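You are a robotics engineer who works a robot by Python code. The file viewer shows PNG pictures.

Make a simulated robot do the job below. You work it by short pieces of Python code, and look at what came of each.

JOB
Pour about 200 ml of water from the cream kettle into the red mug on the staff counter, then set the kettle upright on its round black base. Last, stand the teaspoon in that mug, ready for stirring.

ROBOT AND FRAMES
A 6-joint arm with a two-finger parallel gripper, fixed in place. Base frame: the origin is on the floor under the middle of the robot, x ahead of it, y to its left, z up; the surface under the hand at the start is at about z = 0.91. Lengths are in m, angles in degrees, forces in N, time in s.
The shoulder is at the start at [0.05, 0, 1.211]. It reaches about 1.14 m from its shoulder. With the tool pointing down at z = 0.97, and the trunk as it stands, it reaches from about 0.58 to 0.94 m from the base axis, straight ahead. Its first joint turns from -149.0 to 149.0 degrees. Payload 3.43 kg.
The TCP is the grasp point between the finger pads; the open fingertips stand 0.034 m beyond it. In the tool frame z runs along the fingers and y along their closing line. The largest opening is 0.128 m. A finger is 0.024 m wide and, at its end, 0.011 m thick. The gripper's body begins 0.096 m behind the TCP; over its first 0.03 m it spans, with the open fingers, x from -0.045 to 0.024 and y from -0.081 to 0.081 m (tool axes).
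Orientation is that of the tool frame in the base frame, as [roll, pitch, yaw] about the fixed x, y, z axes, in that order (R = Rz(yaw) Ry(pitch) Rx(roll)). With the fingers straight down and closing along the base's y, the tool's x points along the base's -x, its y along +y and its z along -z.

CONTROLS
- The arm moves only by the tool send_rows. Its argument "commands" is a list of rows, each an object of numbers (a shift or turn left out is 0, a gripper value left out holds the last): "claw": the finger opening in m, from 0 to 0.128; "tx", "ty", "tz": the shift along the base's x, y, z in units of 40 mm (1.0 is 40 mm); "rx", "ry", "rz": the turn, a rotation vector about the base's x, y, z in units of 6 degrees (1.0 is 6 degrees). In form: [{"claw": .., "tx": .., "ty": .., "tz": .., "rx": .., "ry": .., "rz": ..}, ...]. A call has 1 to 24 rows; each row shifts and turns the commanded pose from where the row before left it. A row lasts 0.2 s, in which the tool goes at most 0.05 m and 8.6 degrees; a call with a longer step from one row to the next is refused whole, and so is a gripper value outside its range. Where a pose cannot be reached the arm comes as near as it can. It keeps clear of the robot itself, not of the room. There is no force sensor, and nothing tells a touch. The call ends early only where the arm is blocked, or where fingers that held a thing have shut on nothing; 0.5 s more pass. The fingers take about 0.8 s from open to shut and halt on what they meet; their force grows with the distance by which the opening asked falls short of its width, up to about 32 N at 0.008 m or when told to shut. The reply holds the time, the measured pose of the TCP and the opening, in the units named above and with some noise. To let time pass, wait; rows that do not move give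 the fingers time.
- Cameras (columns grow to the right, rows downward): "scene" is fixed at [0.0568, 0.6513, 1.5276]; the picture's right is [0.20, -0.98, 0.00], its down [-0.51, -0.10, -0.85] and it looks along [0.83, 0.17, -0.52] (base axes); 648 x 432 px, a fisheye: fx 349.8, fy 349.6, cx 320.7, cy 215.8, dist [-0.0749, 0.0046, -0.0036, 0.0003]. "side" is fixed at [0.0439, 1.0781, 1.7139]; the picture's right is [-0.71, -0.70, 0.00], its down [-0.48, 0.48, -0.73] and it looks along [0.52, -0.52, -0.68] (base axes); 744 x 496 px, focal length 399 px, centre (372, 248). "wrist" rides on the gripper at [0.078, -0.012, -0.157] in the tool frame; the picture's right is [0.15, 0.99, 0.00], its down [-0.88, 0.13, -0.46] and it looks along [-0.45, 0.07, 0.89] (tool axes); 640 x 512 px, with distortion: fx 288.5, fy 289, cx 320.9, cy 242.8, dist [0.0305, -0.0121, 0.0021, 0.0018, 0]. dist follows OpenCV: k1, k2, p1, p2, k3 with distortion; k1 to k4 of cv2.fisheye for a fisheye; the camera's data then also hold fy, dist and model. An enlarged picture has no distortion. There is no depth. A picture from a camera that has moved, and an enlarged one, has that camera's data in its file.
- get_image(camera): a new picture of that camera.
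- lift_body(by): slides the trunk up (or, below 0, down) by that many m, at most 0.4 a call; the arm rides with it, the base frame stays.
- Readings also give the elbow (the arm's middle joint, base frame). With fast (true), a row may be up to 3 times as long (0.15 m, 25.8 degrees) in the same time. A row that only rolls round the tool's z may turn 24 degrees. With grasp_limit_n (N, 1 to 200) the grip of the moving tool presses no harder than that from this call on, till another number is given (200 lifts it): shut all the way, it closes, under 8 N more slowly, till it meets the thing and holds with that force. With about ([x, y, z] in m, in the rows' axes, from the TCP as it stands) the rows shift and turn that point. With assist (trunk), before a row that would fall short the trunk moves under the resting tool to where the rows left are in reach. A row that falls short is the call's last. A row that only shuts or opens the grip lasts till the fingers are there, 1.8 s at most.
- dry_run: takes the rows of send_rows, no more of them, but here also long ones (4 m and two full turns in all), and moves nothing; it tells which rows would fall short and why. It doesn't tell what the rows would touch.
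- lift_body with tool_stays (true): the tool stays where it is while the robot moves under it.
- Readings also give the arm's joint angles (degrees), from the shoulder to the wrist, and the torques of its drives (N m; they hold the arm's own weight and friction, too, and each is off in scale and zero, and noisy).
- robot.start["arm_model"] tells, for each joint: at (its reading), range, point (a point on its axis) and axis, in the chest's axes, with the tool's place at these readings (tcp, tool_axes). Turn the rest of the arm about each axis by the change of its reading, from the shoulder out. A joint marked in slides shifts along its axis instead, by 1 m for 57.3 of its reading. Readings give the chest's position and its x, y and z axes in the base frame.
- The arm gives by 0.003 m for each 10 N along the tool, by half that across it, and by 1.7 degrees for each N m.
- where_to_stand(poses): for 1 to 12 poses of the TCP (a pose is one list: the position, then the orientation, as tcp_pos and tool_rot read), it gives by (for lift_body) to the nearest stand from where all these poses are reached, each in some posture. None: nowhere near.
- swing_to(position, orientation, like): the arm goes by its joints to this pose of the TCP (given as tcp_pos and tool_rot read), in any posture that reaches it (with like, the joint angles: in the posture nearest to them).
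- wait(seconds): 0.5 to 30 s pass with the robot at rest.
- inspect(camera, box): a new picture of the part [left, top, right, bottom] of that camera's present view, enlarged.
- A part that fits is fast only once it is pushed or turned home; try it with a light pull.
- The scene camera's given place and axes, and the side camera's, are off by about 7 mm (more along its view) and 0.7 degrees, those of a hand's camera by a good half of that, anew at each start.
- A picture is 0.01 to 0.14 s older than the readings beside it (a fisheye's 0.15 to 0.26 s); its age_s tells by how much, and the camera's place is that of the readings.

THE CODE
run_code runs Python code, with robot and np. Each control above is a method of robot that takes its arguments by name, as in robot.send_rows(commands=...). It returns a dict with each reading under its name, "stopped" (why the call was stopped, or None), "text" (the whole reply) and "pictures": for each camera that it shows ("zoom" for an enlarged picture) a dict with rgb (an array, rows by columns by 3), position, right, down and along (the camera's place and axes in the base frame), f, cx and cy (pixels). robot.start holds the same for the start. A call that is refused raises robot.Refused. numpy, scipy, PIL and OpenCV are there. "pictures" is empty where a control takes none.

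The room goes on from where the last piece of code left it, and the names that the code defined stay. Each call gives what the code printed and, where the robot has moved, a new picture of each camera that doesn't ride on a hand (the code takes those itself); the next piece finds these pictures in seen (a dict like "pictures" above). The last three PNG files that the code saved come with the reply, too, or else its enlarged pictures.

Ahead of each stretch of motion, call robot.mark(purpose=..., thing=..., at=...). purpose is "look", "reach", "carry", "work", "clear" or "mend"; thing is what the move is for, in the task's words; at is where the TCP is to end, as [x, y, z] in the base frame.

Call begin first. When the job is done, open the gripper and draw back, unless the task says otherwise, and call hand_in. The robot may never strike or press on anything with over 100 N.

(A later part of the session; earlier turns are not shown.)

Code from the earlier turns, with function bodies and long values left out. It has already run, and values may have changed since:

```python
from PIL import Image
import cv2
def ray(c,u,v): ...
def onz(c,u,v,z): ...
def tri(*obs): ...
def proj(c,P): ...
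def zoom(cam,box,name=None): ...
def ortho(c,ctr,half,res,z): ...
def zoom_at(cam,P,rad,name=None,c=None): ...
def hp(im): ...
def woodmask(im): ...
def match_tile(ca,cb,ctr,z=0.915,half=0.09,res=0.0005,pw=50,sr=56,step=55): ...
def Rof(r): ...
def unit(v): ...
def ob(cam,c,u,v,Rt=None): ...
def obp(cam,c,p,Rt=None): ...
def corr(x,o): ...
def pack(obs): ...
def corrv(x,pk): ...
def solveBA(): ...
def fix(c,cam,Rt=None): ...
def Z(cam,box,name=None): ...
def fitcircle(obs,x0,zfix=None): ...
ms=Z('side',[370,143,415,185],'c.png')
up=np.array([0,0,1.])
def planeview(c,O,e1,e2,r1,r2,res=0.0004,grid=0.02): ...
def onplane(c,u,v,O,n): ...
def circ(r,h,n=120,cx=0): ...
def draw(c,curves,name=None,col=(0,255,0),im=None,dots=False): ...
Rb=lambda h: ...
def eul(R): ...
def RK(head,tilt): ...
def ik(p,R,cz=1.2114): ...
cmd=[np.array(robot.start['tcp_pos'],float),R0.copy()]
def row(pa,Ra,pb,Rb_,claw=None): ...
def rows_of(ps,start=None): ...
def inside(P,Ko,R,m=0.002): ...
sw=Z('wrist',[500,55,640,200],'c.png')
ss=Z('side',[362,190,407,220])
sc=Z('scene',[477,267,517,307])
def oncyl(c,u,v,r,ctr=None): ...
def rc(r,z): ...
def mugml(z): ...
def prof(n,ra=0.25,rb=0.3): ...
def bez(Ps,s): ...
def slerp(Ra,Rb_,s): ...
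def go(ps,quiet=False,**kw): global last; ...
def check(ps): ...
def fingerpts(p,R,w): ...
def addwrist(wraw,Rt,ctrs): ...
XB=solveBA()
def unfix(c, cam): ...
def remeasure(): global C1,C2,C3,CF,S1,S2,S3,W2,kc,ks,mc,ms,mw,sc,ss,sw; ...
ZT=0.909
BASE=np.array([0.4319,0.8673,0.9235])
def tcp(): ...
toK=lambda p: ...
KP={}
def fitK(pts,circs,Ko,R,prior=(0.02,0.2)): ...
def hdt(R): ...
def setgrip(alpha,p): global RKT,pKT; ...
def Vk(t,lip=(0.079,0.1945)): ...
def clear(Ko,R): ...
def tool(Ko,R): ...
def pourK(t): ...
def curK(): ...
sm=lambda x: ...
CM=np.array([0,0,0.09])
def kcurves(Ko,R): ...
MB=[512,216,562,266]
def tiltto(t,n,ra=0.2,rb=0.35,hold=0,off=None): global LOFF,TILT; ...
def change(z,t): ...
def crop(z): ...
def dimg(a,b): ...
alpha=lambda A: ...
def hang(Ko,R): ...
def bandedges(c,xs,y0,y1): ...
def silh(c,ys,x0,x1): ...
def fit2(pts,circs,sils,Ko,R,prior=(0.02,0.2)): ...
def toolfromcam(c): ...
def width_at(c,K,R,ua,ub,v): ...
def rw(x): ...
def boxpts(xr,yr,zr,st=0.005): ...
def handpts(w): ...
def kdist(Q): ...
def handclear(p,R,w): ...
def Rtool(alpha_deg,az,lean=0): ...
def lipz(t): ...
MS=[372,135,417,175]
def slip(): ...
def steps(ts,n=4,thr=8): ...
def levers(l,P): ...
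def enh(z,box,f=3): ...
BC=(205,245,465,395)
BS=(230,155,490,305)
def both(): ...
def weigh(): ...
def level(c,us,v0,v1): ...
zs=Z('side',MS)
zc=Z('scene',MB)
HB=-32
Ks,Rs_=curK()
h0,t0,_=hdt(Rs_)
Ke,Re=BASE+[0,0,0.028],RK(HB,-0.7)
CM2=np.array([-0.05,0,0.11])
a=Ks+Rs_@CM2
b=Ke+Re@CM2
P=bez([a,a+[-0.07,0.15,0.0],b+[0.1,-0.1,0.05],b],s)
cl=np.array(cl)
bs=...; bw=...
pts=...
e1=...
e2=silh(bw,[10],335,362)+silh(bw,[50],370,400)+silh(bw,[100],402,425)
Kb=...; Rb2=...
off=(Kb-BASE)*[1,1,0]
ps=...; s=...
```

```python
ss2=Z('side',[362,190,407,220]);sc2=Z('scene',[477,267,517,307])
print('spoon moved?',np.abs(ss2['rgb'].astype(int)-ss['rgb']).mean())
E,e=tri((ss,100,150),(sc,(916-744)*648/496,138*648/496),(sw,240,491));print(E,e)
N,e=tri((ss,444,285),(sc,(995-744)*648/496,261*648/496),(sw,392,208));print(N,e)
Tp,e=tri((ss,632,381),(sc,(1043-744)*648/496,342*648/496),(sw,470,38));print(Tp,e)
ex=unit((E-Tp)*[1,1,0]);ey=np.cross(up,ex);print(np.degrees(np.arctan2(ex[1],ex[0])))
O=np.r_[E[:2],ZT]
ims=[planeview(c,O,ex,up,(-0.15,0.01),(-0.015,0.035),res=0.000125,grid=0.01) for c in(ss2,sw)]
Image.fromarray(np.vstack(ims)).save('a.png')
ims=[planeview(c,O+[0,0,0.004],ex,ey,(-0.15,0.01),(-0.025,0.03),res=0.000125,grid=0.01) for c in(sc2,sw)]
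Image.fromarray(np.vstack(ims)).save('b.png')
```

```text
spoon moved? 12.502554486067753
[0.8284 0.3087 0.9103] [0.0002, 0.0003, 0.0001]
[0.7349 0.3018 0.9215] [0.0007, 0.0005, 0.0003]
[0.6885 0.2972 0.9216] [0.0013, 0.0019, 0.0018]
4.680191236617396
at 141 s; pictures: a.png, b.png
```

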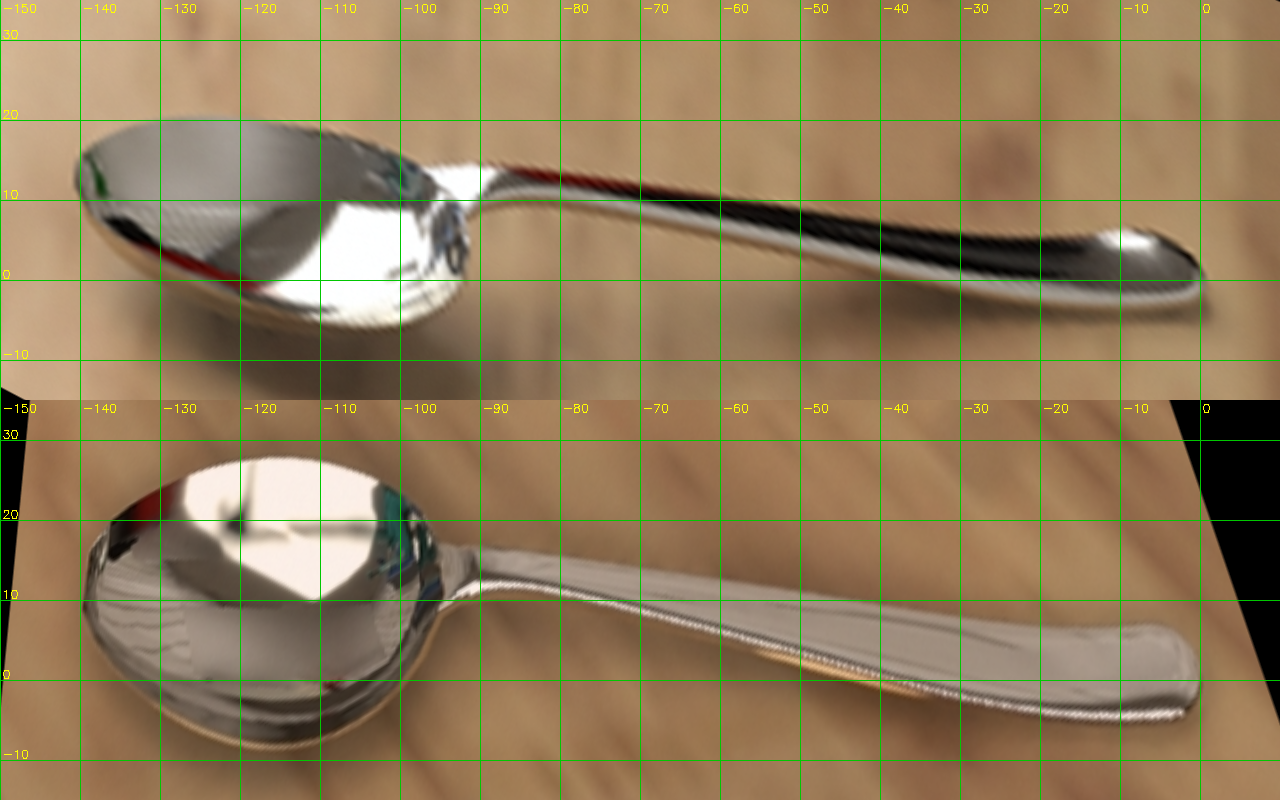

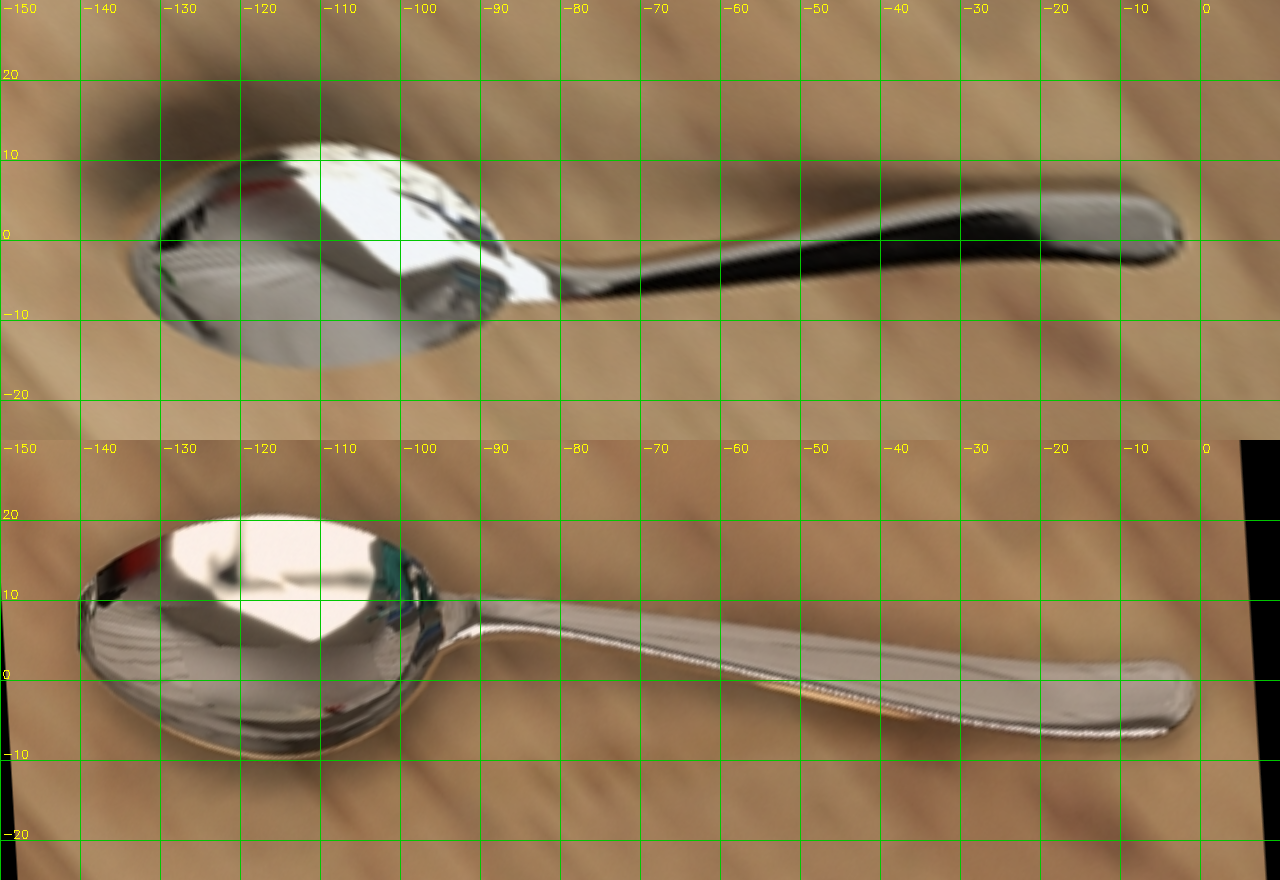

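```python
KB=np.r_[BASE[:2],0.925];RKB=RK(HB,0)
Rsp=np.array([-ex,ey,-up]).T;XG=-0.031
psp=O+XG*ex+[0,0,0.034];ppre=psp+[0,0,0.035]
p0,Rc=cmd[0].copy(),cmd[1].copy()
s=prof(23,0.16,0.2)
P=bez([p0,p0+RKB@[-0.01,-0.20,0.10],ppre+[-0.10,0.10,0.15],ppre],s);Rs=slerp(Rc,Rsp,sm((s-0.06)/0.92))
ws=0.046+(0.034-0.046)*sm((s-0.4)/0.3)
ps=[(p0,Rc,0.046)]+[(p,R,w) for p,R,w in zip(P,Rs,ws)]
cl=np.array([handclear((p-KB)@RKB,RKB.T@R,w) for p,R,w in ps[:14]]);print(cl.T)
print(np.array([ik(*q[:2]) for q in ps])[:,2])
if check(ps) and cl[2:].min()>0.007:
    robot.mark(purpose='clear',thing='cream kettle',at=p0.tolist())
    go(ps[:1],quiet=True)
    robot.mark(purpose='reach',thing='teaspoon',at=psp.tolist())
    go(ps[1:])
    sw2=Z('wrist',[220,20,440,260]);SPC=np.array([[0,0,.0013],[-.02,0,.0013],[-.03,0,.0023],[-.04,0,.0042],[-.05,0,.0067],[-.06,0,.009],[-.07,0,.011],[-.085,0,.013],[-.094,0,.012],[-.14,0,.012]]);RSP=np.array([ex,ey,up]).T
    draw(sw2,[O+SPC@RSP.T],'a.png')
    kz=Z('scene',[170,240,330,410],'b.png');kz2=Z('side',[225,280,385,440],'c.png')
```

```text
[[0.0104 0.0106 0.01   0.0161 0.0467 0.0772 0.0973 0.125  0.1594 0.1977
  0.2386 0.2819 0.3245 0.3673]
 [0.0169 0.0173 0.0195 0.0171 0.0153 0.0262 0.0486 0.0625 0.0826 0.1114
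  0.1458 0.1844 0.2256 0.2682]
 [0.0432 0.0464 0.0616 0.0927 0.1278 0.1546 0.1726 0.1869 0.2016 0.2214
  0.2464 0.2762 0.3101 0.3443]
 [0.0057 0.0086 0.0222 0.0478 0.0768 0.1036 0.1236 0.1361 0.1413 0.1489
  0.1632 0.1846 0.2126 0.2459]]
[0.828 0.825 0.81  0.78  0.743 0.712 0.688 0.671 0.66  0.654 0.653 0.657
 0.665 0.676 0.69  0.707 0.725 0.744 0.763 0.781 0.796 0.804 0.807 0.808]
max step 0.04517058663113836 5.393438919764316 every row is in reach
clock: 147.7
tcp_pos: [0.7972, 0.3063, 0.9764]
tool_rot: [179.9, 0.0, -175.3]
grip_width: 0.0349
joint angles: [-22.2, 90.8, 0.0, 16.5, 0.2, -90.8, 17.5]
joint torques: [0.36, 24.84, -0.35, 0.84, -0.08, 0.07, 0.13]
elbow: [0.7038, 0.2655, 1.2227]
joints allow a turn about the tool's z of: [150.0, -190.0]
trunk travel left (down, up): [-0.686, 0.024]
chest position: [0.001, 0.0013, 1.2117]
chest axes: [[1.0, 0.0, 0.0001], [0.0, 1.0, 0.0], [-0.0001, 0.0, 1.0]]
err [-0.0003  0.0001 -0.0016] [0.1  0.01 0.02] stopped None
at 148 s; pictures: scene, side, a.png, b.png, c.png
```

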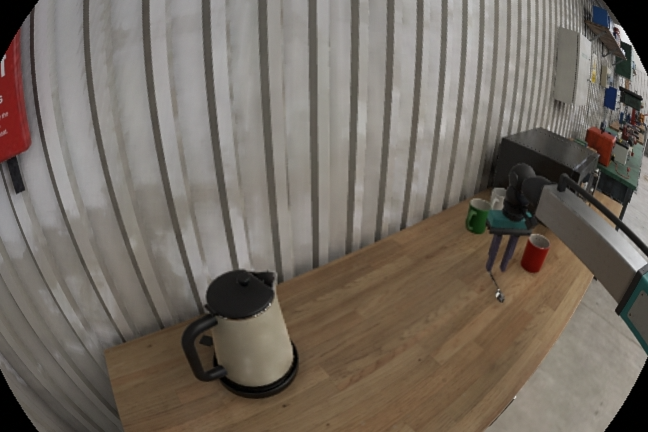

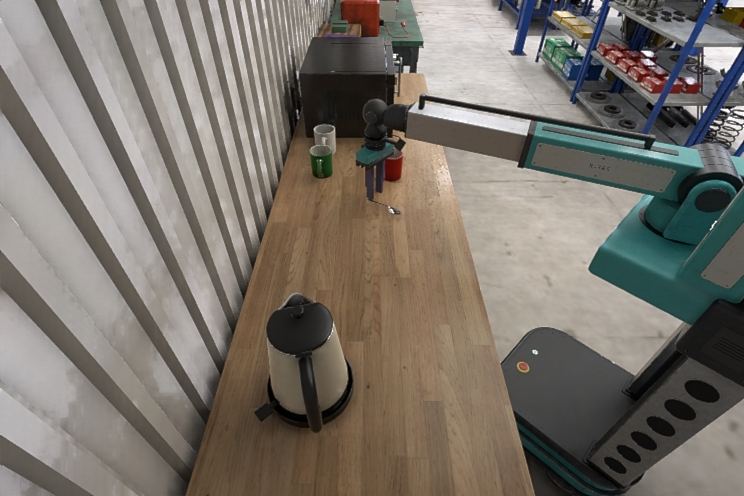

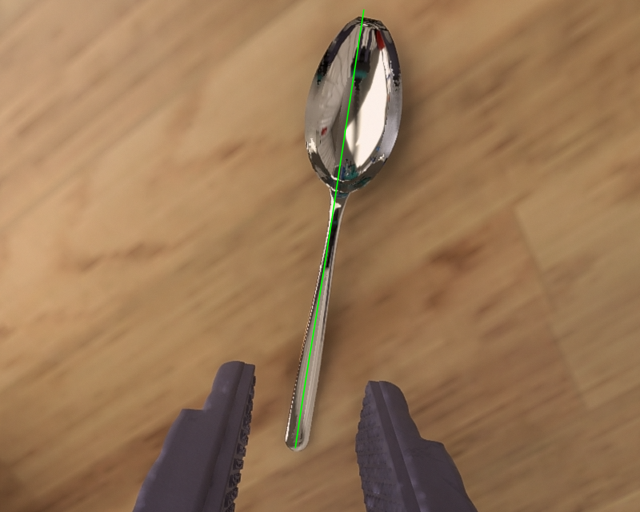

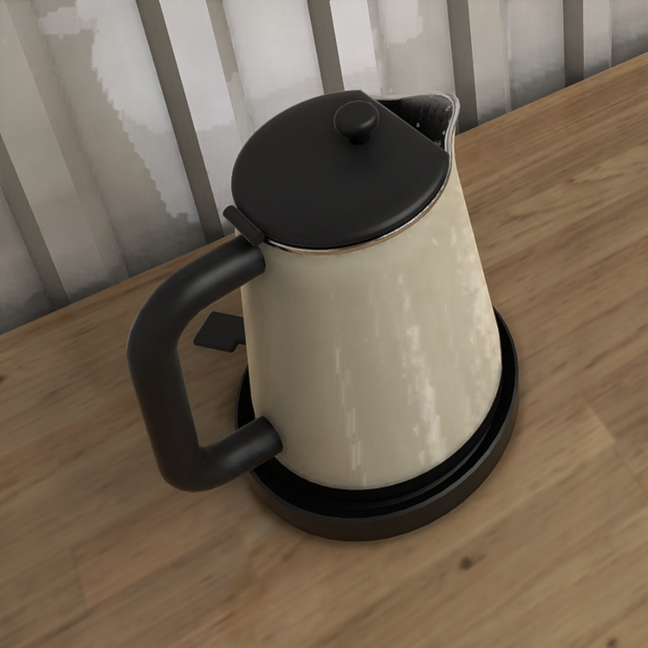

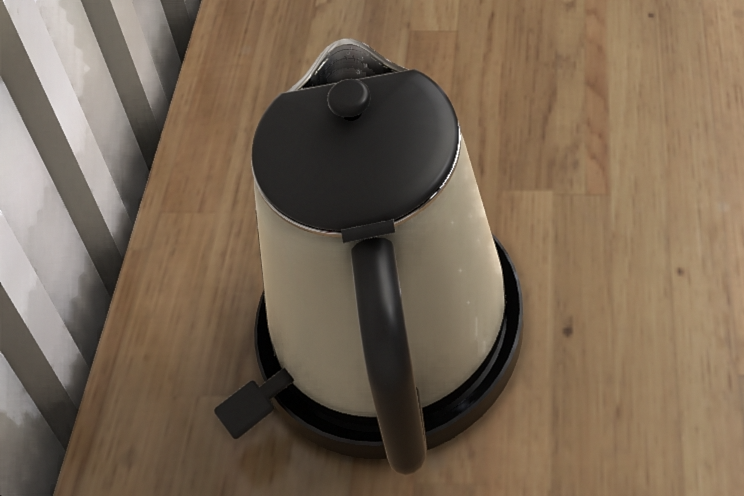

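```python
w2=robot.get_image(camera='wrist')['pictures']['wrist']
print(addwrist(w2,Rof(last['tool_rot']),[(x,y) for x in np.arange(0.66,0.86,0.06) for y in np.arange(0.18,0.5,0.06)]))
XB2=XB.copy();XB=solveBA()
sw2=Z('wrist',[220,20,440,260]);ss2=Z('side',[355,180,407,220],'a.png');sc2=Z('scene',[477,255,525,305],'b.png')
zt_=XB[18];print(toolfromcam(sw2)[0])
print(onz(sw2,297,450,zt_+0.0013),onz(sw2,309,372,zt_+0.004),onz(sw2,339,200,zt_+0.013),onz(sw2,369,17,zt_+0.012))
print(proj(ss2,tcp()[0]+np.array([[.012,.0175,.034],[.012,-.0175,.034],[-.012,-.0175,.034]])@tcp()[1].T),proj(sc2,tcp()[0]+np.array([[.012,.0175,.034],[.012,-.0175,.034],[-.012,-.0175,.034]])@tcp()[1].T))
```

```text
150
rms 0.00043217712838046425 0.00020227907488407082 0.0005559301999074885 [ 0.0016 -0.0006 -0.0003]
[[-0.0005  0.0024 -0.0043]
 [ 0.0006  0.0013 -0.0041]
 [-0.0034  0.001   0.0012]] [[-0.0315  0.4278  0.2022]
 [ 0.4203 -0.1372 -0.1011]
 [ 0.2487 -0.4523  0.4331]] 0.908762892954992
sd [0.0007 0.0007 0.0008 0.0005 0.0006 0.0004 0.0005 0.0008 0.0006 0.0004
 0.0006 0.0005 0.0003 0.0004 0.0004 0.0005 0.0008 0.0004 0.0003]
[0.7983 0.3064 0.9764]
[0.8287 0.3102 0.9101] [0.7955 0.3074 0.9128] [0.7363 0.3031 0.9218] [0.6893 0.2998 0.9208]
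[[288.0323 226.918 ]
 [372.5656 168.2236]
 [303.4343 134.2628]] [[200.7127 240.2192]
 [304.9171 247.4909]
 [279.0916 202.5435]]
at 148 s; pictures: a.png, b.png
```

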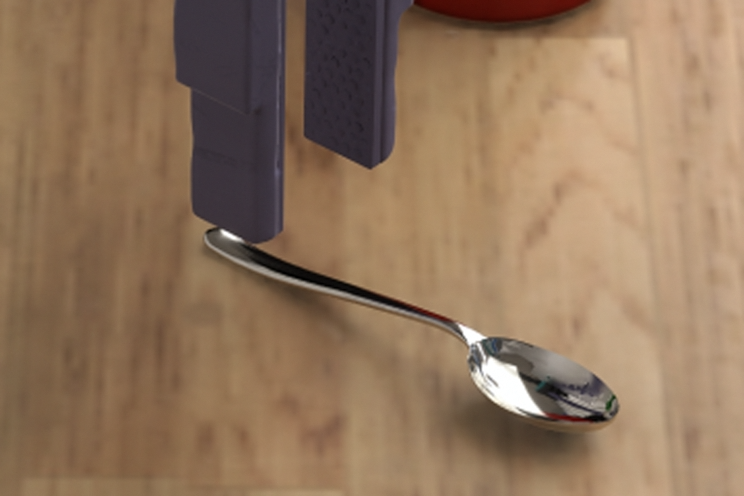

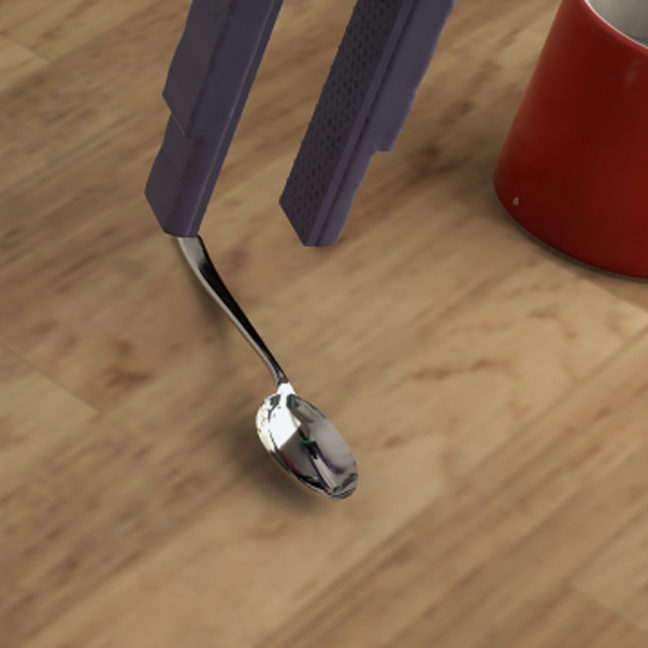

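```python
O=np.array([0.8286,0.3099,0.9088]);ex=unit([1,np.tan(np.radians(4.35)),0]);ey=np.cross(up,ex);RSP=np.array([ex,ey,up]).T;Rsp=np.array([-ex,ey,-up]).T
psp=O+XG*ex+[0,0,0.0346];p0=cmd[0].copy();s=prof(6,0.1,0.7)
ps=[(p0+(psp-p0)*si,Rsp,0.024) for si in s]
robot.mark(purpose='reach',thing='teaspoon',at=psp.tolist())
go(ps,grasp_limit_n=14)
if last['tcp_pos'][2]<0.9442:
    go([(psp,Rsp,0.0)]);GS=tcp()
    sw3=Z('wrist',[220,20,440,260],'a.png');ss3=Z('side',[355,180,407,220],'b.png')
```

```text
clock: 149.1
tcp_pos: [0.7979, 0.3075, 0.9452]
tool_rot: [179.9, -0.1, -175.7]
grip_width: 0.024
joint angles: [-22.3, 88.5, 0.0, 16.5, 0.1, -88.5, 17.9]
joint torques: [0.09, 21.86, -0.28, -0.93, -0.02, 0.0, 0.15]
elbow: [0.7051, 0.269, 1.1925]
joints allow a turn about the tool's z of: [150.0, -190.0]
trunk travel left (down, up): [-0.686, 0.024]
chest position: [0.0009, 0.0013, 1.2117]
chest axes: [[1.0, 0.0, 0.0002], [0.0, 1.0, 0.0], [-0.0002, 0.0, 1.0]]
err [ 0.0002 -0.      0.0018] [ 0.09  0.11 -0.05] stopped None
at 149 s; pictures: scene, side
```

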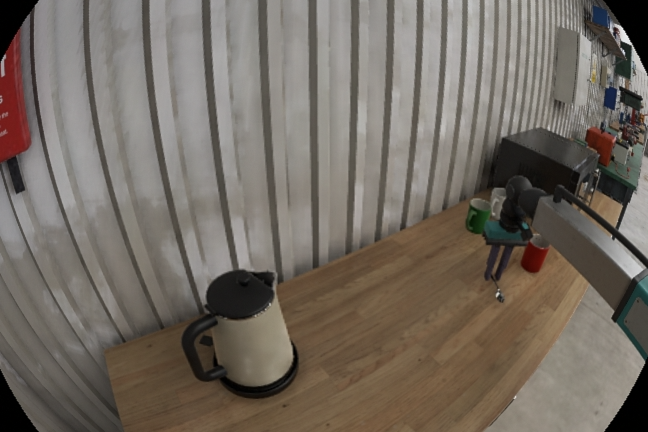

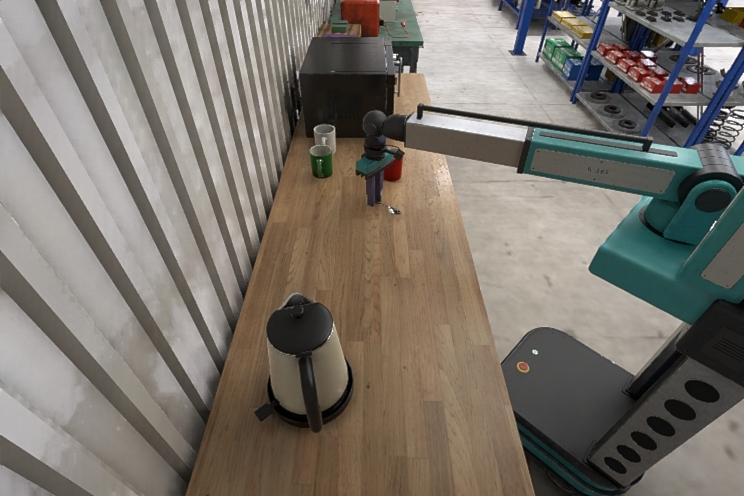

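```python
sw3=Z('wrist',[275,140,375,230],'a.png');ss3=Z('side',[355,180,407,220],'b.png');sc3=Z('scene',[472,255,520,305],'c.png')
print([toolfromcam(fix(robot.get_image(camera='wrist')['pictures']['wrist'],'wrist'))[0] for i in range(3)])
p,R=toolfromcam(sw3);T3=p+np.array([[.012,.012,.034],[.012,-.012,.034],[-.012,-.012,.034]])@R.T
print(proj(ss3,T3),proj(sc3,T3),proj(sw3,T3))
```

```text
[array([0.7967, 0.3082, 0.9445]), array([0.7967, 0.3082, 0.9445]), array([0.7967, 0.3082, 0.9445])]
[[295.9291 318.886 ]
 [353.3772 278.5132]
 [285.5684 243.8305]] [[237.0387 312.8484]
 [307.1243 318.2219]
 [283.2422 272.6064]] [[420.9604 329.6368]
 [223.7921 302.6696]
 [201.3675 483.883 ]]
at 149 s; pictures: a.png, b.png, c.png
```

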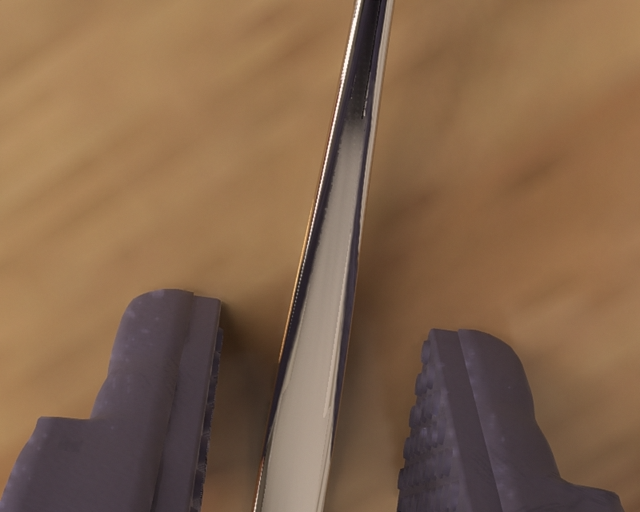

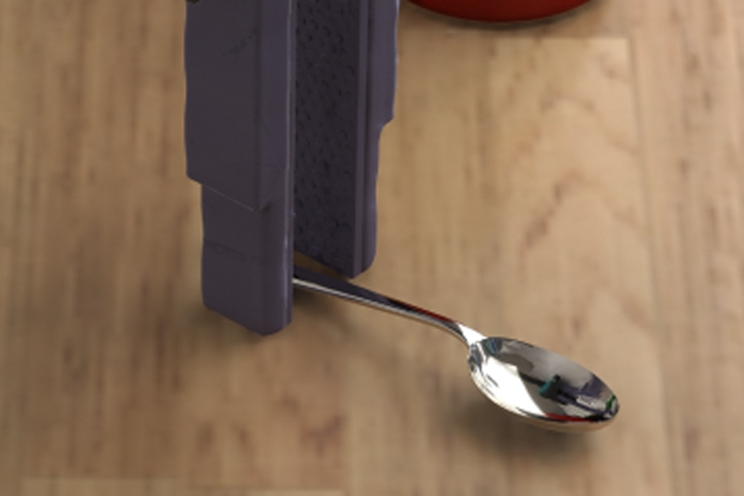

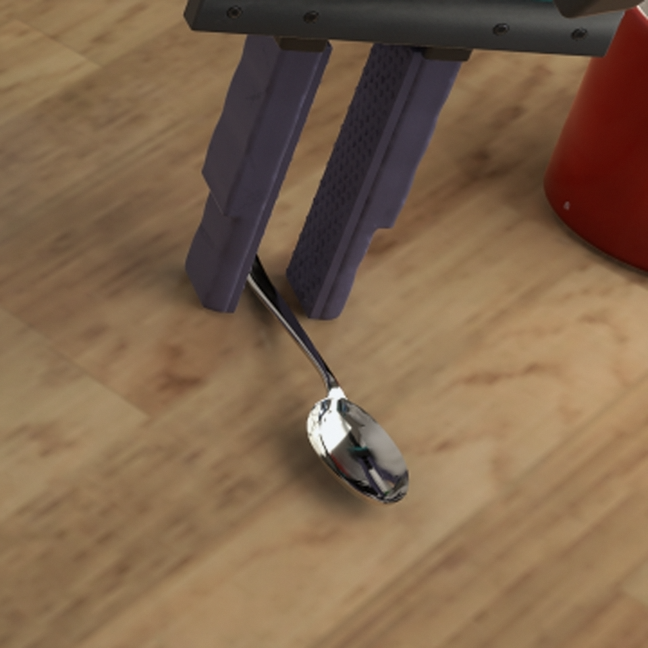

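```python
psp=psp-[0,0,0.0005]
go([(psp,Rsp,0.018),(psp,Rsp,0.0)],grasp_limit_n=16);GS=tcp()
sw4=Z('wrist',[220,20,440,260],'a.png');ss4=Z('side',[355,180,407,220],'b.png')
```

```text
clock: 150.7
tcp_pos: [0.7969, 0.3079, 0.9445]
tool_rot: [-180.0, -0.1, -175.7]
grip_width: 0.0083
joint angles: [-22.4, 88.5, 0.0, 16.5, 0.0, -88.5, 18.0]
joint torques: [0.12, 21.97, -0.35, -0.85, -0.02, -0.17, 0.13]
elbow: [0.7026, 0.269, 1.1919]
joints allow a turn about the tool's z of: [150.0, -190.0]
trunk travel left (down, up): [-0.686, 0.024]
chest position: [0.0008, 0.0012, 1.2117]
chest axes: [[1.0, 0.0, 0.0003], [0.0, 1.0, 0.0001], [-0.0003, -0.0001, 1.0]]
err [-0.0008  0.0004  0.0016] [-0.01  0.1  -0.05] stopped None
at 151 s; pictures: scene, side, a.png, b.png
```

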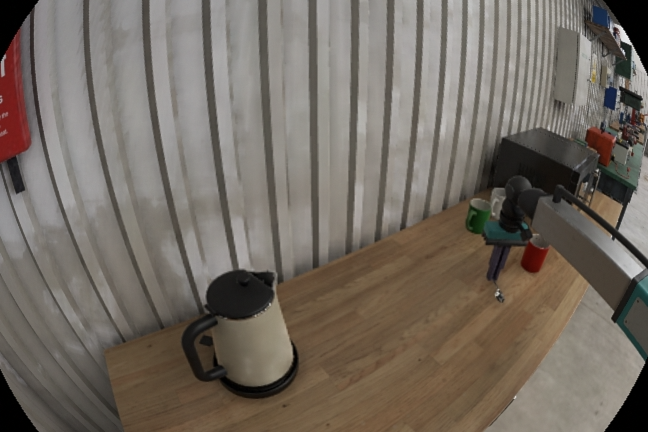

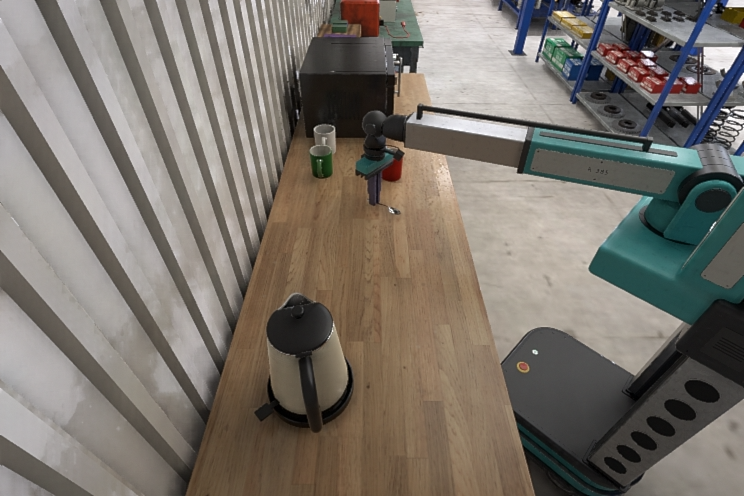

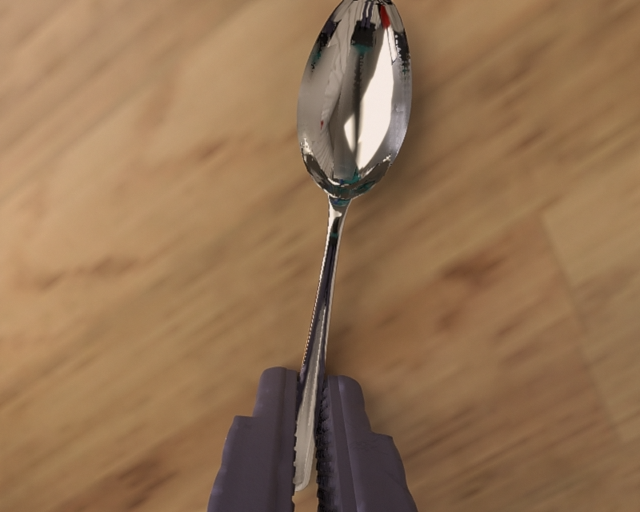

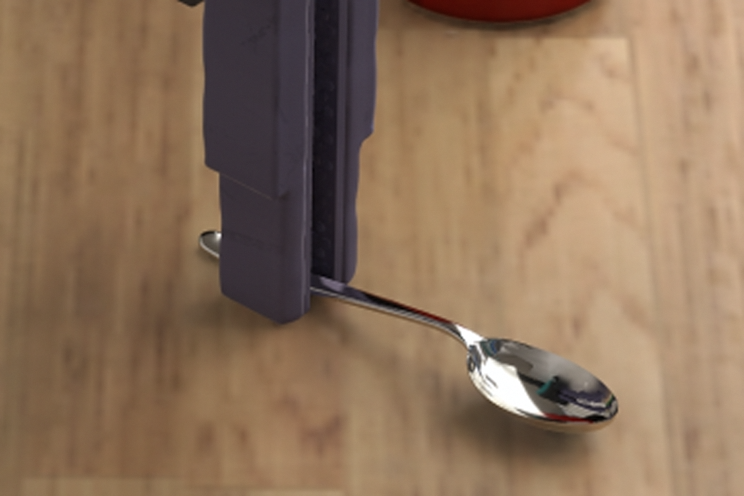

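```python
MUG=np.array([0.8672,0.1517,1.004])
SPT=(O+SPC@RSP.T-GS[0])@GS[1];print(SPT[[0,-1]])
HS=8;hs_=RK(HS,0)[:,0]
def Rspoon(pitch,head=HS): return RK(head,0)@Rtool(90-pitch,0)
Rf=Rspoon(20)
def spoonpose(dx,z,R=Rf): return np.r_[MUG[:2],z]+dx*hs_-R@SPT[-1],R
PN=np.array([0,0,0.032]);pe,_=spoonpose(-0.018,1.03)
a=cmd[0]+cmd[1]@PN;b=pe+Rf@PN;s=prof(19,0.25,0.3)
P=bez([a,a+[0,0,0.13],b+[-0.03,0.09,0.02],b],s);Rs=slerp(cmd[1],Rf,sm((s-0.04)/0.96))
ps=[(p-R@PN,R) for p,R in zip(P,Rs)]
def mugclear(P): return np.hypot(np.maximum(np.hypot(*(P[:,:2]-MUG[:2]).T)-0.04,0),np.maximum(P[:,2]-MUG[2],0)).min()
HP=np.concatenate(handpts(0.01))
cl=np.array([[(p+SPT@R.T)[-1,2]-ZT,mugclear(p+SPT@R.T),mugclear(p+HP@R.T)] for p,R in ps]);print(cl.T.round(3));print(ik(*ps[-1]),ik(*spoonpose(-0.022,0.918)))
if check(ps) and cl[:,1:].min()>0.02 and cl[:,0].min()>0.009:
    robot.mark(purpose='carry',thing='teaspoon, into the red mug',at=spoonpose(-0.022,0.918)[0].tolist())
    go(ps)
    sw5=Z('wrist',[190,0,490,240]);ss5=Z('side',[345,95,450,190]);sc5=Z('scene',[495,185,595,280])
    p,R=tcp()
    for c,n in((sw5,'a.png'),(ss5,'b.png'),(sc5,'c.png')):draw(c,[p+SPT@R.T,rc(0.0362,1.004)],n)
```

```text
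[[-0.0318 -0.0004  0.0343]
 [ 0.1082 -0.0005  0.0239]]
[[0.011 0.017 0.03  0.047 0.063 0.075 0.085 0.093 0.1   0.106 0.111 0.116
  0.121 0.124 0.125 0.124 0.122 0.121 0.121]
 [0.122 0.122 0.122 0.12  0.117 0.112 0.107 0.106 0.105 0.103 0.094 0.078
  0.056 0.038 0.03  0.029 0.027 0.026 0.026]
 [0.055 0.059 0.068 0.085 0.1   0.1   0.094 0.091 0.091 0.09  0.093 0.098
  0.105 0.112 0.115 0.115 0.114 0.113 0.113]]
[11.553  1.207  0.597 -9.147 21.492] [ 11.577  -9.519   0.601 -17.838  11.035]
max step 0.022560000826172755 7.818670191546837 every row is in reach
clock: 154.8
tcp_pos: [0.8632, 0.1522, 1.1397]
tool_rot: [-179.7, 70.0, -171.7]
grip_width: 0.0084
joint angles: [-11.6, 91.2, 0.0, 4.4, -9.2, -21.4, 9.7]
joint torques: [0.59, 19.44, -0.19, 1.02, -0.03, 1.21, 0.1]
elbow: [0.5363, 0.098, 1.2204]
joints allow a turn about the tool's z of: [160.0, -180.0]
trunk travel left (down, up): [-0.686, 0.024]
chest position: [0.001, 0.0013, 1.2117]
chest axes: [[1.0, 0.0, 0.0], [0.0, 1.0, 0.0], [0.0, 0.0, 1.0]]
err [-0.0005  0.0005 -0.0001] [-0.1  -0.01  0.02] stopped None
at 155 s; pictures: scene, side, a.png, b.png, c.png
```

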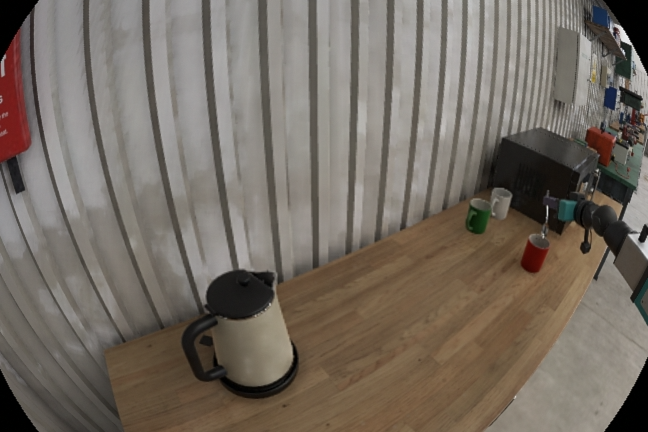

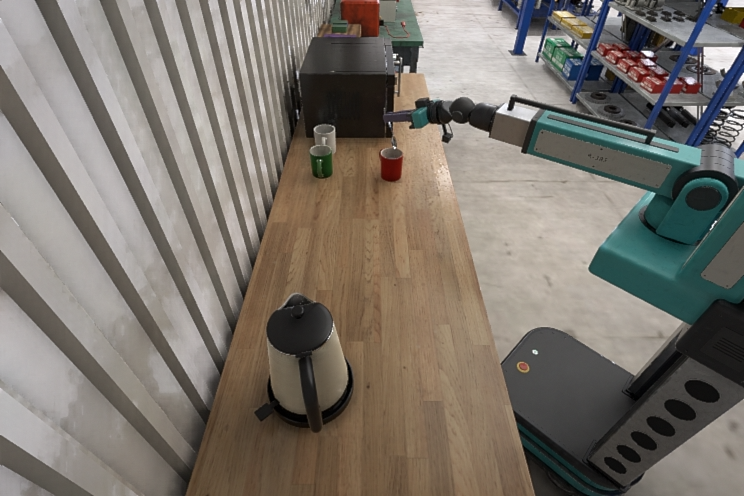

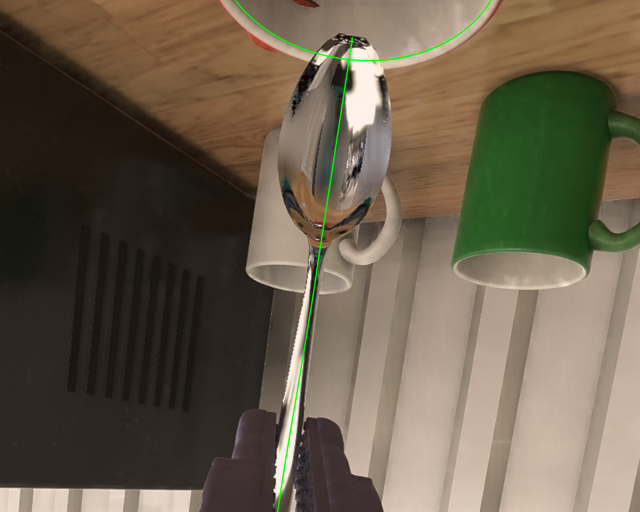

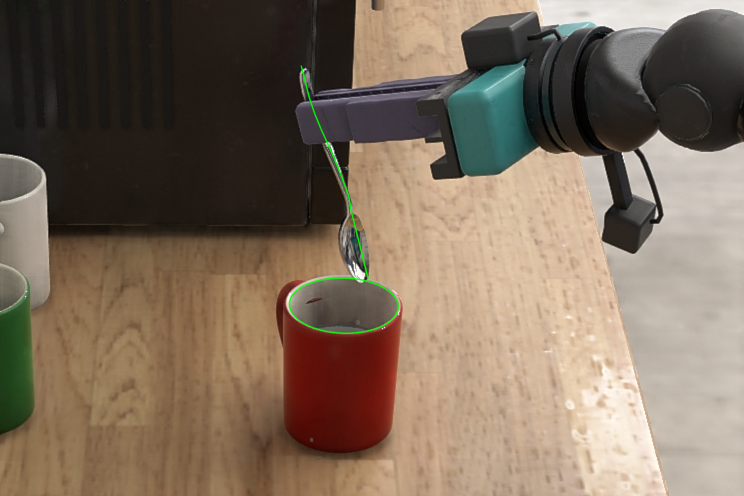

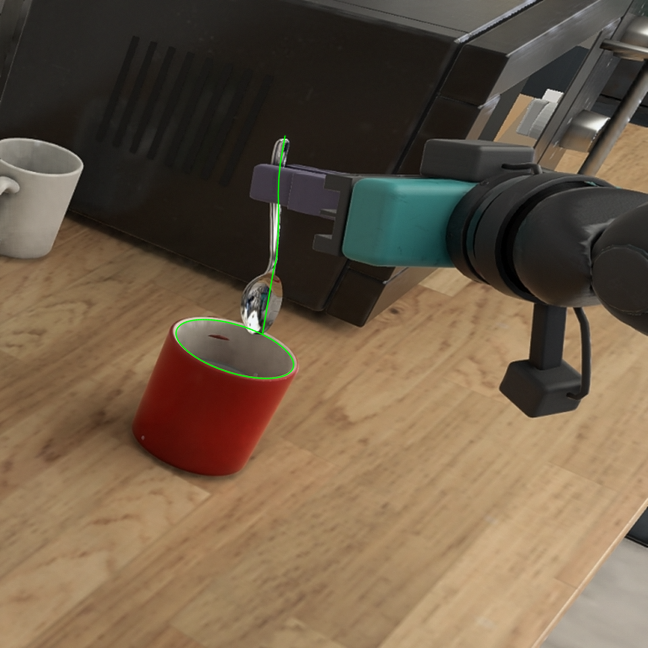

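```python
print('tip',tri((ss5,361,282),(sc5,256,334),(sw5,352,34)),tcp()[0]+tcp()[1]@SPT[-1])
def ringclear(P):
    r=np.hypot(*(P[:,:2]-MUG[:2]).T);return (np.hypot(r-0.0381,np.maximum(P[:,2]-1.0025,0))-0.002).min()
s=prof(11,0.25,0.5)
ps=[spoonpose(-0.018-0.005*si,1.03+(0.9185-1.03)*si,Rspoon(20+2*si)) for si in s]
p,R=ps[-1];print(ringclear(p+handpts(0.0084)[0]@R.T),ringclear(p+handpts(0.02)[0]@R.T),(p+handpts(0.02)[1]@R.T)[:,2].min(),ik(p,R))
if check(ps) and ringclear(p+handpts(0.02)[0]@R.T)>0.004:
    robot.mark(purpose='carry',thing='teaspoon, into the red mug',at=p.tolist())
    go(ps)
    sw6=Z('wrist',[220,20,450,240],'a.png');ss6=Z('side',[362,130,452,200],'b.png');sc6=Z('scene',[505,212,580,287],'c.png')
```

```text
tip (array([0.8536, 0.1503, 1.026 ]), [0.0004, 0.0003, 0.0003]) [0.8489 0.1495 1.0299]
0.00878372728218425 0.005179109885166372 0.978222782401742 [ 11.542  -8.686   0.606 -13.953  13.743]
max step 0.01592528635022062 0.2841422476709789 every row is in reach
clock: 157.4
tcp_pos: [0.8625, 0.151, 1.0269]
tool_rot: [-179.2, 67.8, -171.2]
grip_width: 0.0084
joint angles: [-11.6, 81.4, 0.0, 4.9, -14.2, -13.9, 14.9]
joint torques: [-0.06, 16.76, -0.17, -4.79, -0.09, 0.54, 0.14]
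elbow: [0.538, 0.0992, 1.1354]
joints allow a turn about the tool's z of: [160.0, -190.0]
trunk travel left (down, up): [-0.686, 0.024]
chest position: [0.0009, 0.0013, 1.2117]
chest axes: [[1.0, 0.0, 0.0002], [0.0, 1.0, 0.0], [-0.0002, 0.0, 1.0]]
err [-0.0001 -0.0006 -0.0009] [-0.33  0.15  0.06] stopped None
at 157 s; pictures: scene, side, a.png, b.png, c.png
```

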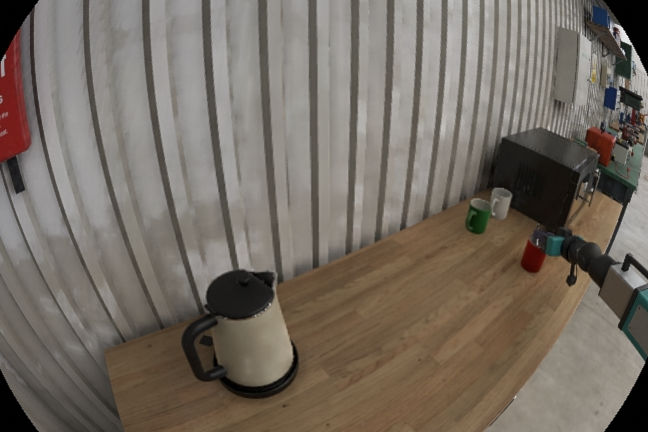

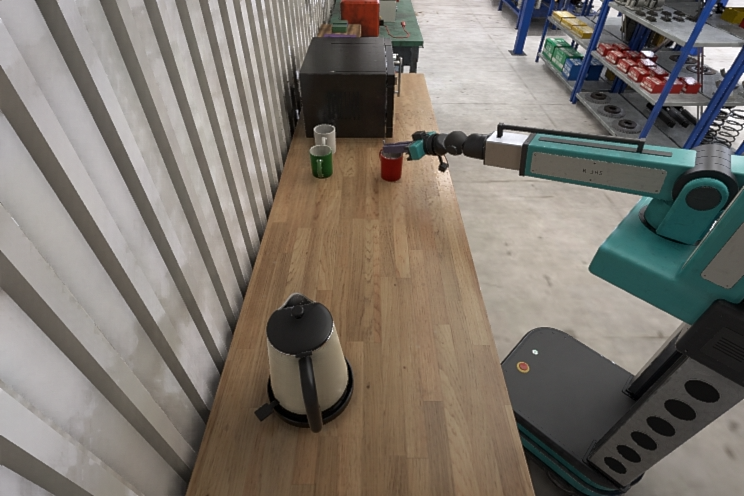

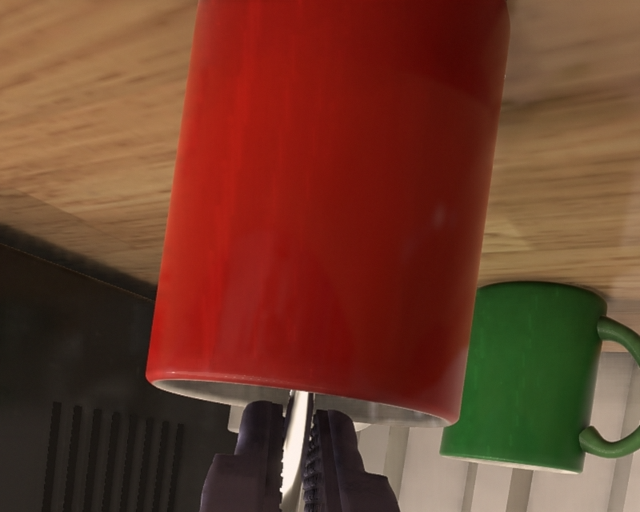

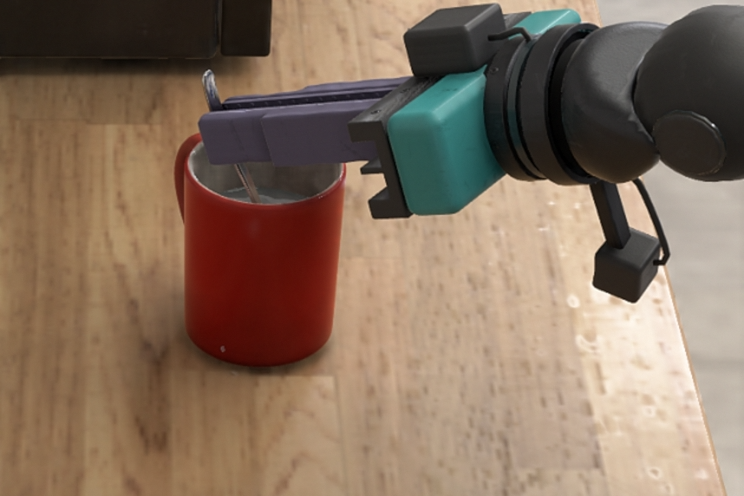

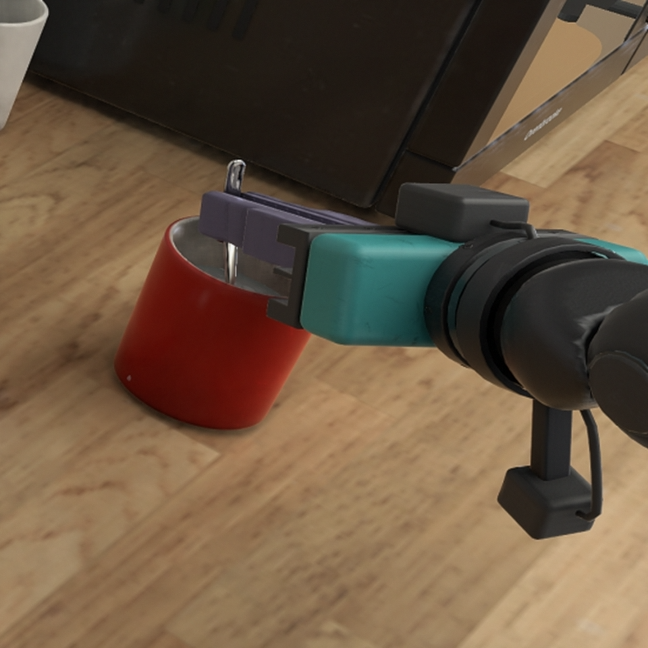

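```python
p0,Rc=cmd[0].copy(),cmd[1].copy();pe=p0-0.115*hs_+[0,0,0.14]
s=prof(10,0.35,0.4);P=bez([p0,p0-0.04*hs_+[0,0,0.035],pe],s);Rs=slerp(Rc,Rspoon(50),sm((s-0.15)/0.85))
ps=[(p0,Rc,0.018)]+[(p,R,0.018+0.062*float(sm((si-0.25)/0.6))) for p,R,si in zip(P,Rs,s)]
print([round(ringclear(p+handpts(w)[0]@R.T),3) for p,R,w in ps],[ik(*q[:2])[2] for q in ps])
if check(ps):
    robot.mark(purpose='clear',thing='teaspoon',at=pe.tolist())
    go(ps)
    f1=Z('side',[365,130,425,190],'a.png');f2=Z('scene',[505,215,570,280],'b.png');f3=Z('wrist',[220,60,450,260],'c.png')
    zs=Z('side',MS);print(level(zs,range(360,400,3),255,290))
    print('mug mark',np.abs(cv2.cvtColor(Z('side',[370,143,415,185])['rgb'],cv2.COLOR_RGB2HSV)[...,1].astype(int)-cv2.cvtColor(ms['rgb'],cv2.COLOR_RGB2HSV)[...,1])[250:].__gt__(70).sum())
```

```text
[np.float64(0.006), np.float64(0.008), np.float64(0.016), np.float64(0.031), np.float64(0.046), np.float64(0.066), np.float64(0.092), np.float64(0.119), np.float64(0.138), np.float64(0.148), np.float64(0.15)] [np.float64(0.606), np.float64(0.604), np.float64(0.594), np.float64(0.577), np.float64(0.562), np.float64(0.559), np.float64(0.565), np.float64(0.573), np.float64(0.575), np.float64(0.573), np.float64(0.572)]
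max step 0.028382627784439066 7.619663730990757 every row is in reach
clock: 160.4
tcp_pos: [0.7464, 0.1368, 1.1687]
tool_rot: [-179.8, 40.1, -171.7]
grip_width: 0.0795
joint angles: [-12.0, 104.8, 0.0, 2.9, -2.9, -64.8, 4.0]
joint torques: [0.47, 17.64, -0.36, 7.32, -0.05, 0.77, 0.09]
elbow: [0.4965, 0.0928, 1.3343]
joints allow a turn about the tool's z of: [160.0, -170.0]
trunk travel left (down, up): [-0.686, 0.024]
chest position: [0.001, 0.0013, 1.2117]
chest axes: [[1.0, 0.0, 0.0001], [0.0, 1.0, 0.0], [-0.0001, 0.0, 1.0]]
err [-0.0023  0.0012  0.0009] [-0.14 -0.12  0.17] stopped None
(np.float64(0.9716), 209, array([0.9715, 0.9716]))
mug mark 56
at 160 s; pictures: scene, side, a.png, b.png, c.png
```

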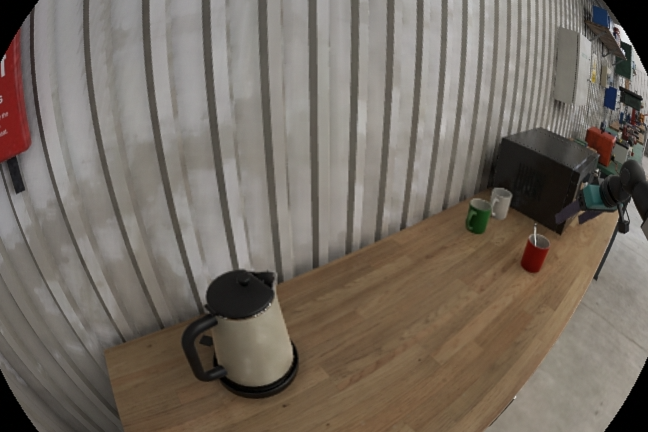

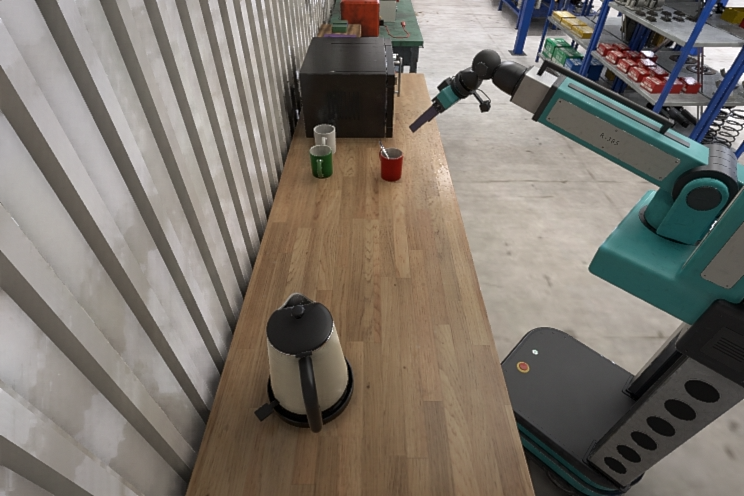

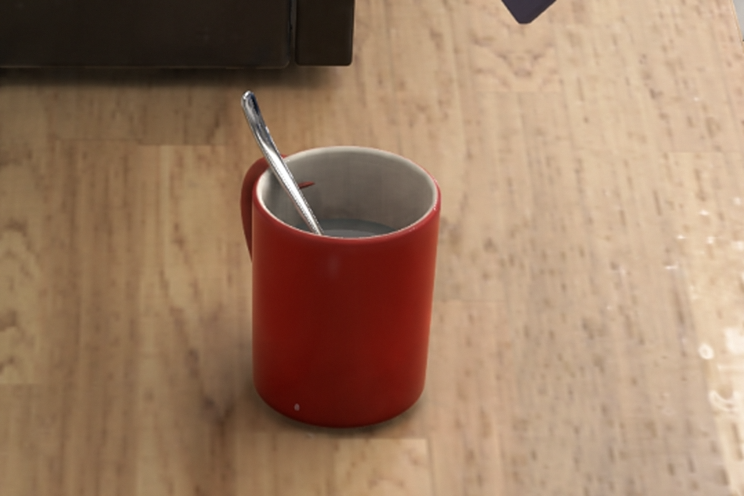

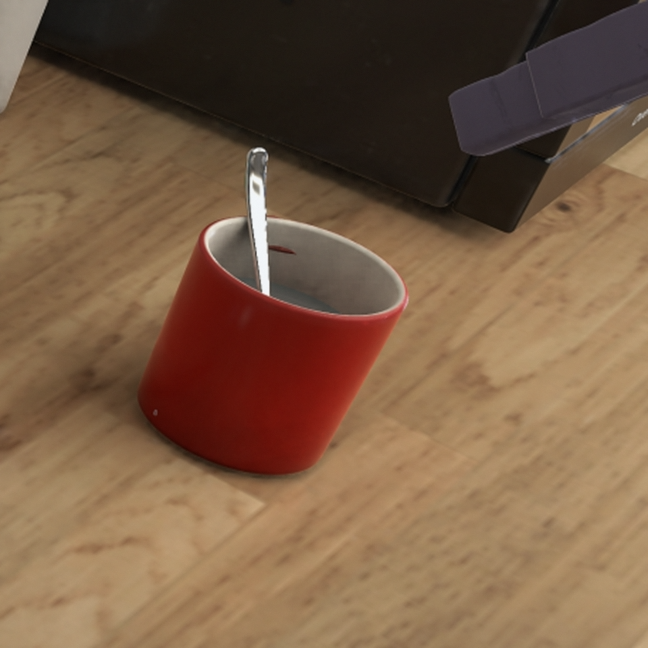

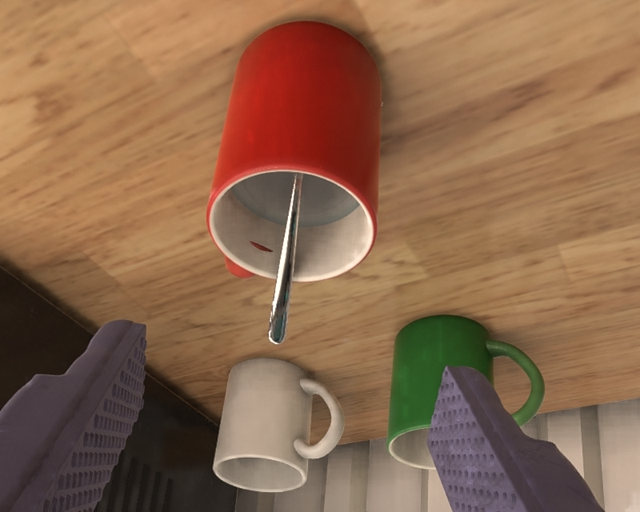

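```python
XB=XB2
kz=Z('scene',[170,240,330,410]);kz2=Z('side',[225,280,385,440])
Kz,Rz=fit2([(kz,356,120,'knob'),(kz2,348,98,'knob'),(kz2,342,236,'hL'),(kz2,395,226,'hR')],[(kz,[(340,489),(400,484),(460,448),(495,400)],0.078,0.016),(kz2,[(350,415),(310,399),(450,393),(490,349)],0.078,0.016)],[],KB,RKB)
print(Kz-BASE,hdt(Rz))
draw(kz2,kcurves(Kz,Rz)[1:3]+[Kz+np.array([KP[k] for k in('sw_of','sw_if','sw_in','sw_on','sw_of')])@Rz.T,BASE+circ(0.0895,0.007)],'a.png');
```

```text
rms mm 0.47927804609078956
[ 0.001  -0.0006  0.0001] [-31.23   0.19  -0.17]
at 160 s; pictures: a.png
```

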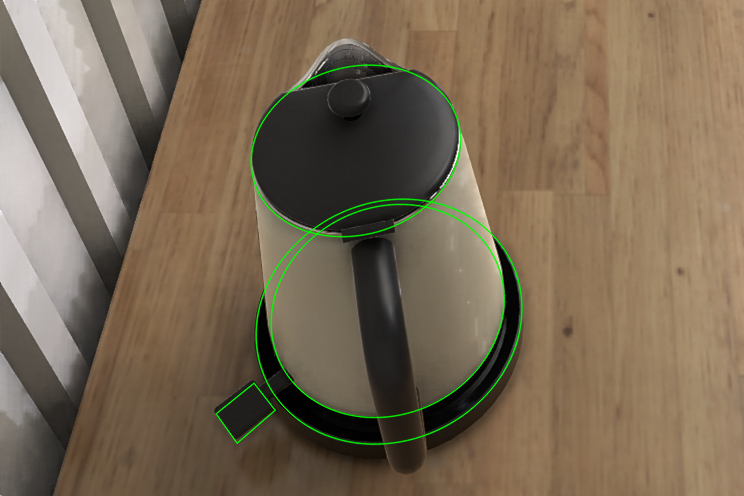

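Request:
hand_in()

```text
Handed in.
```

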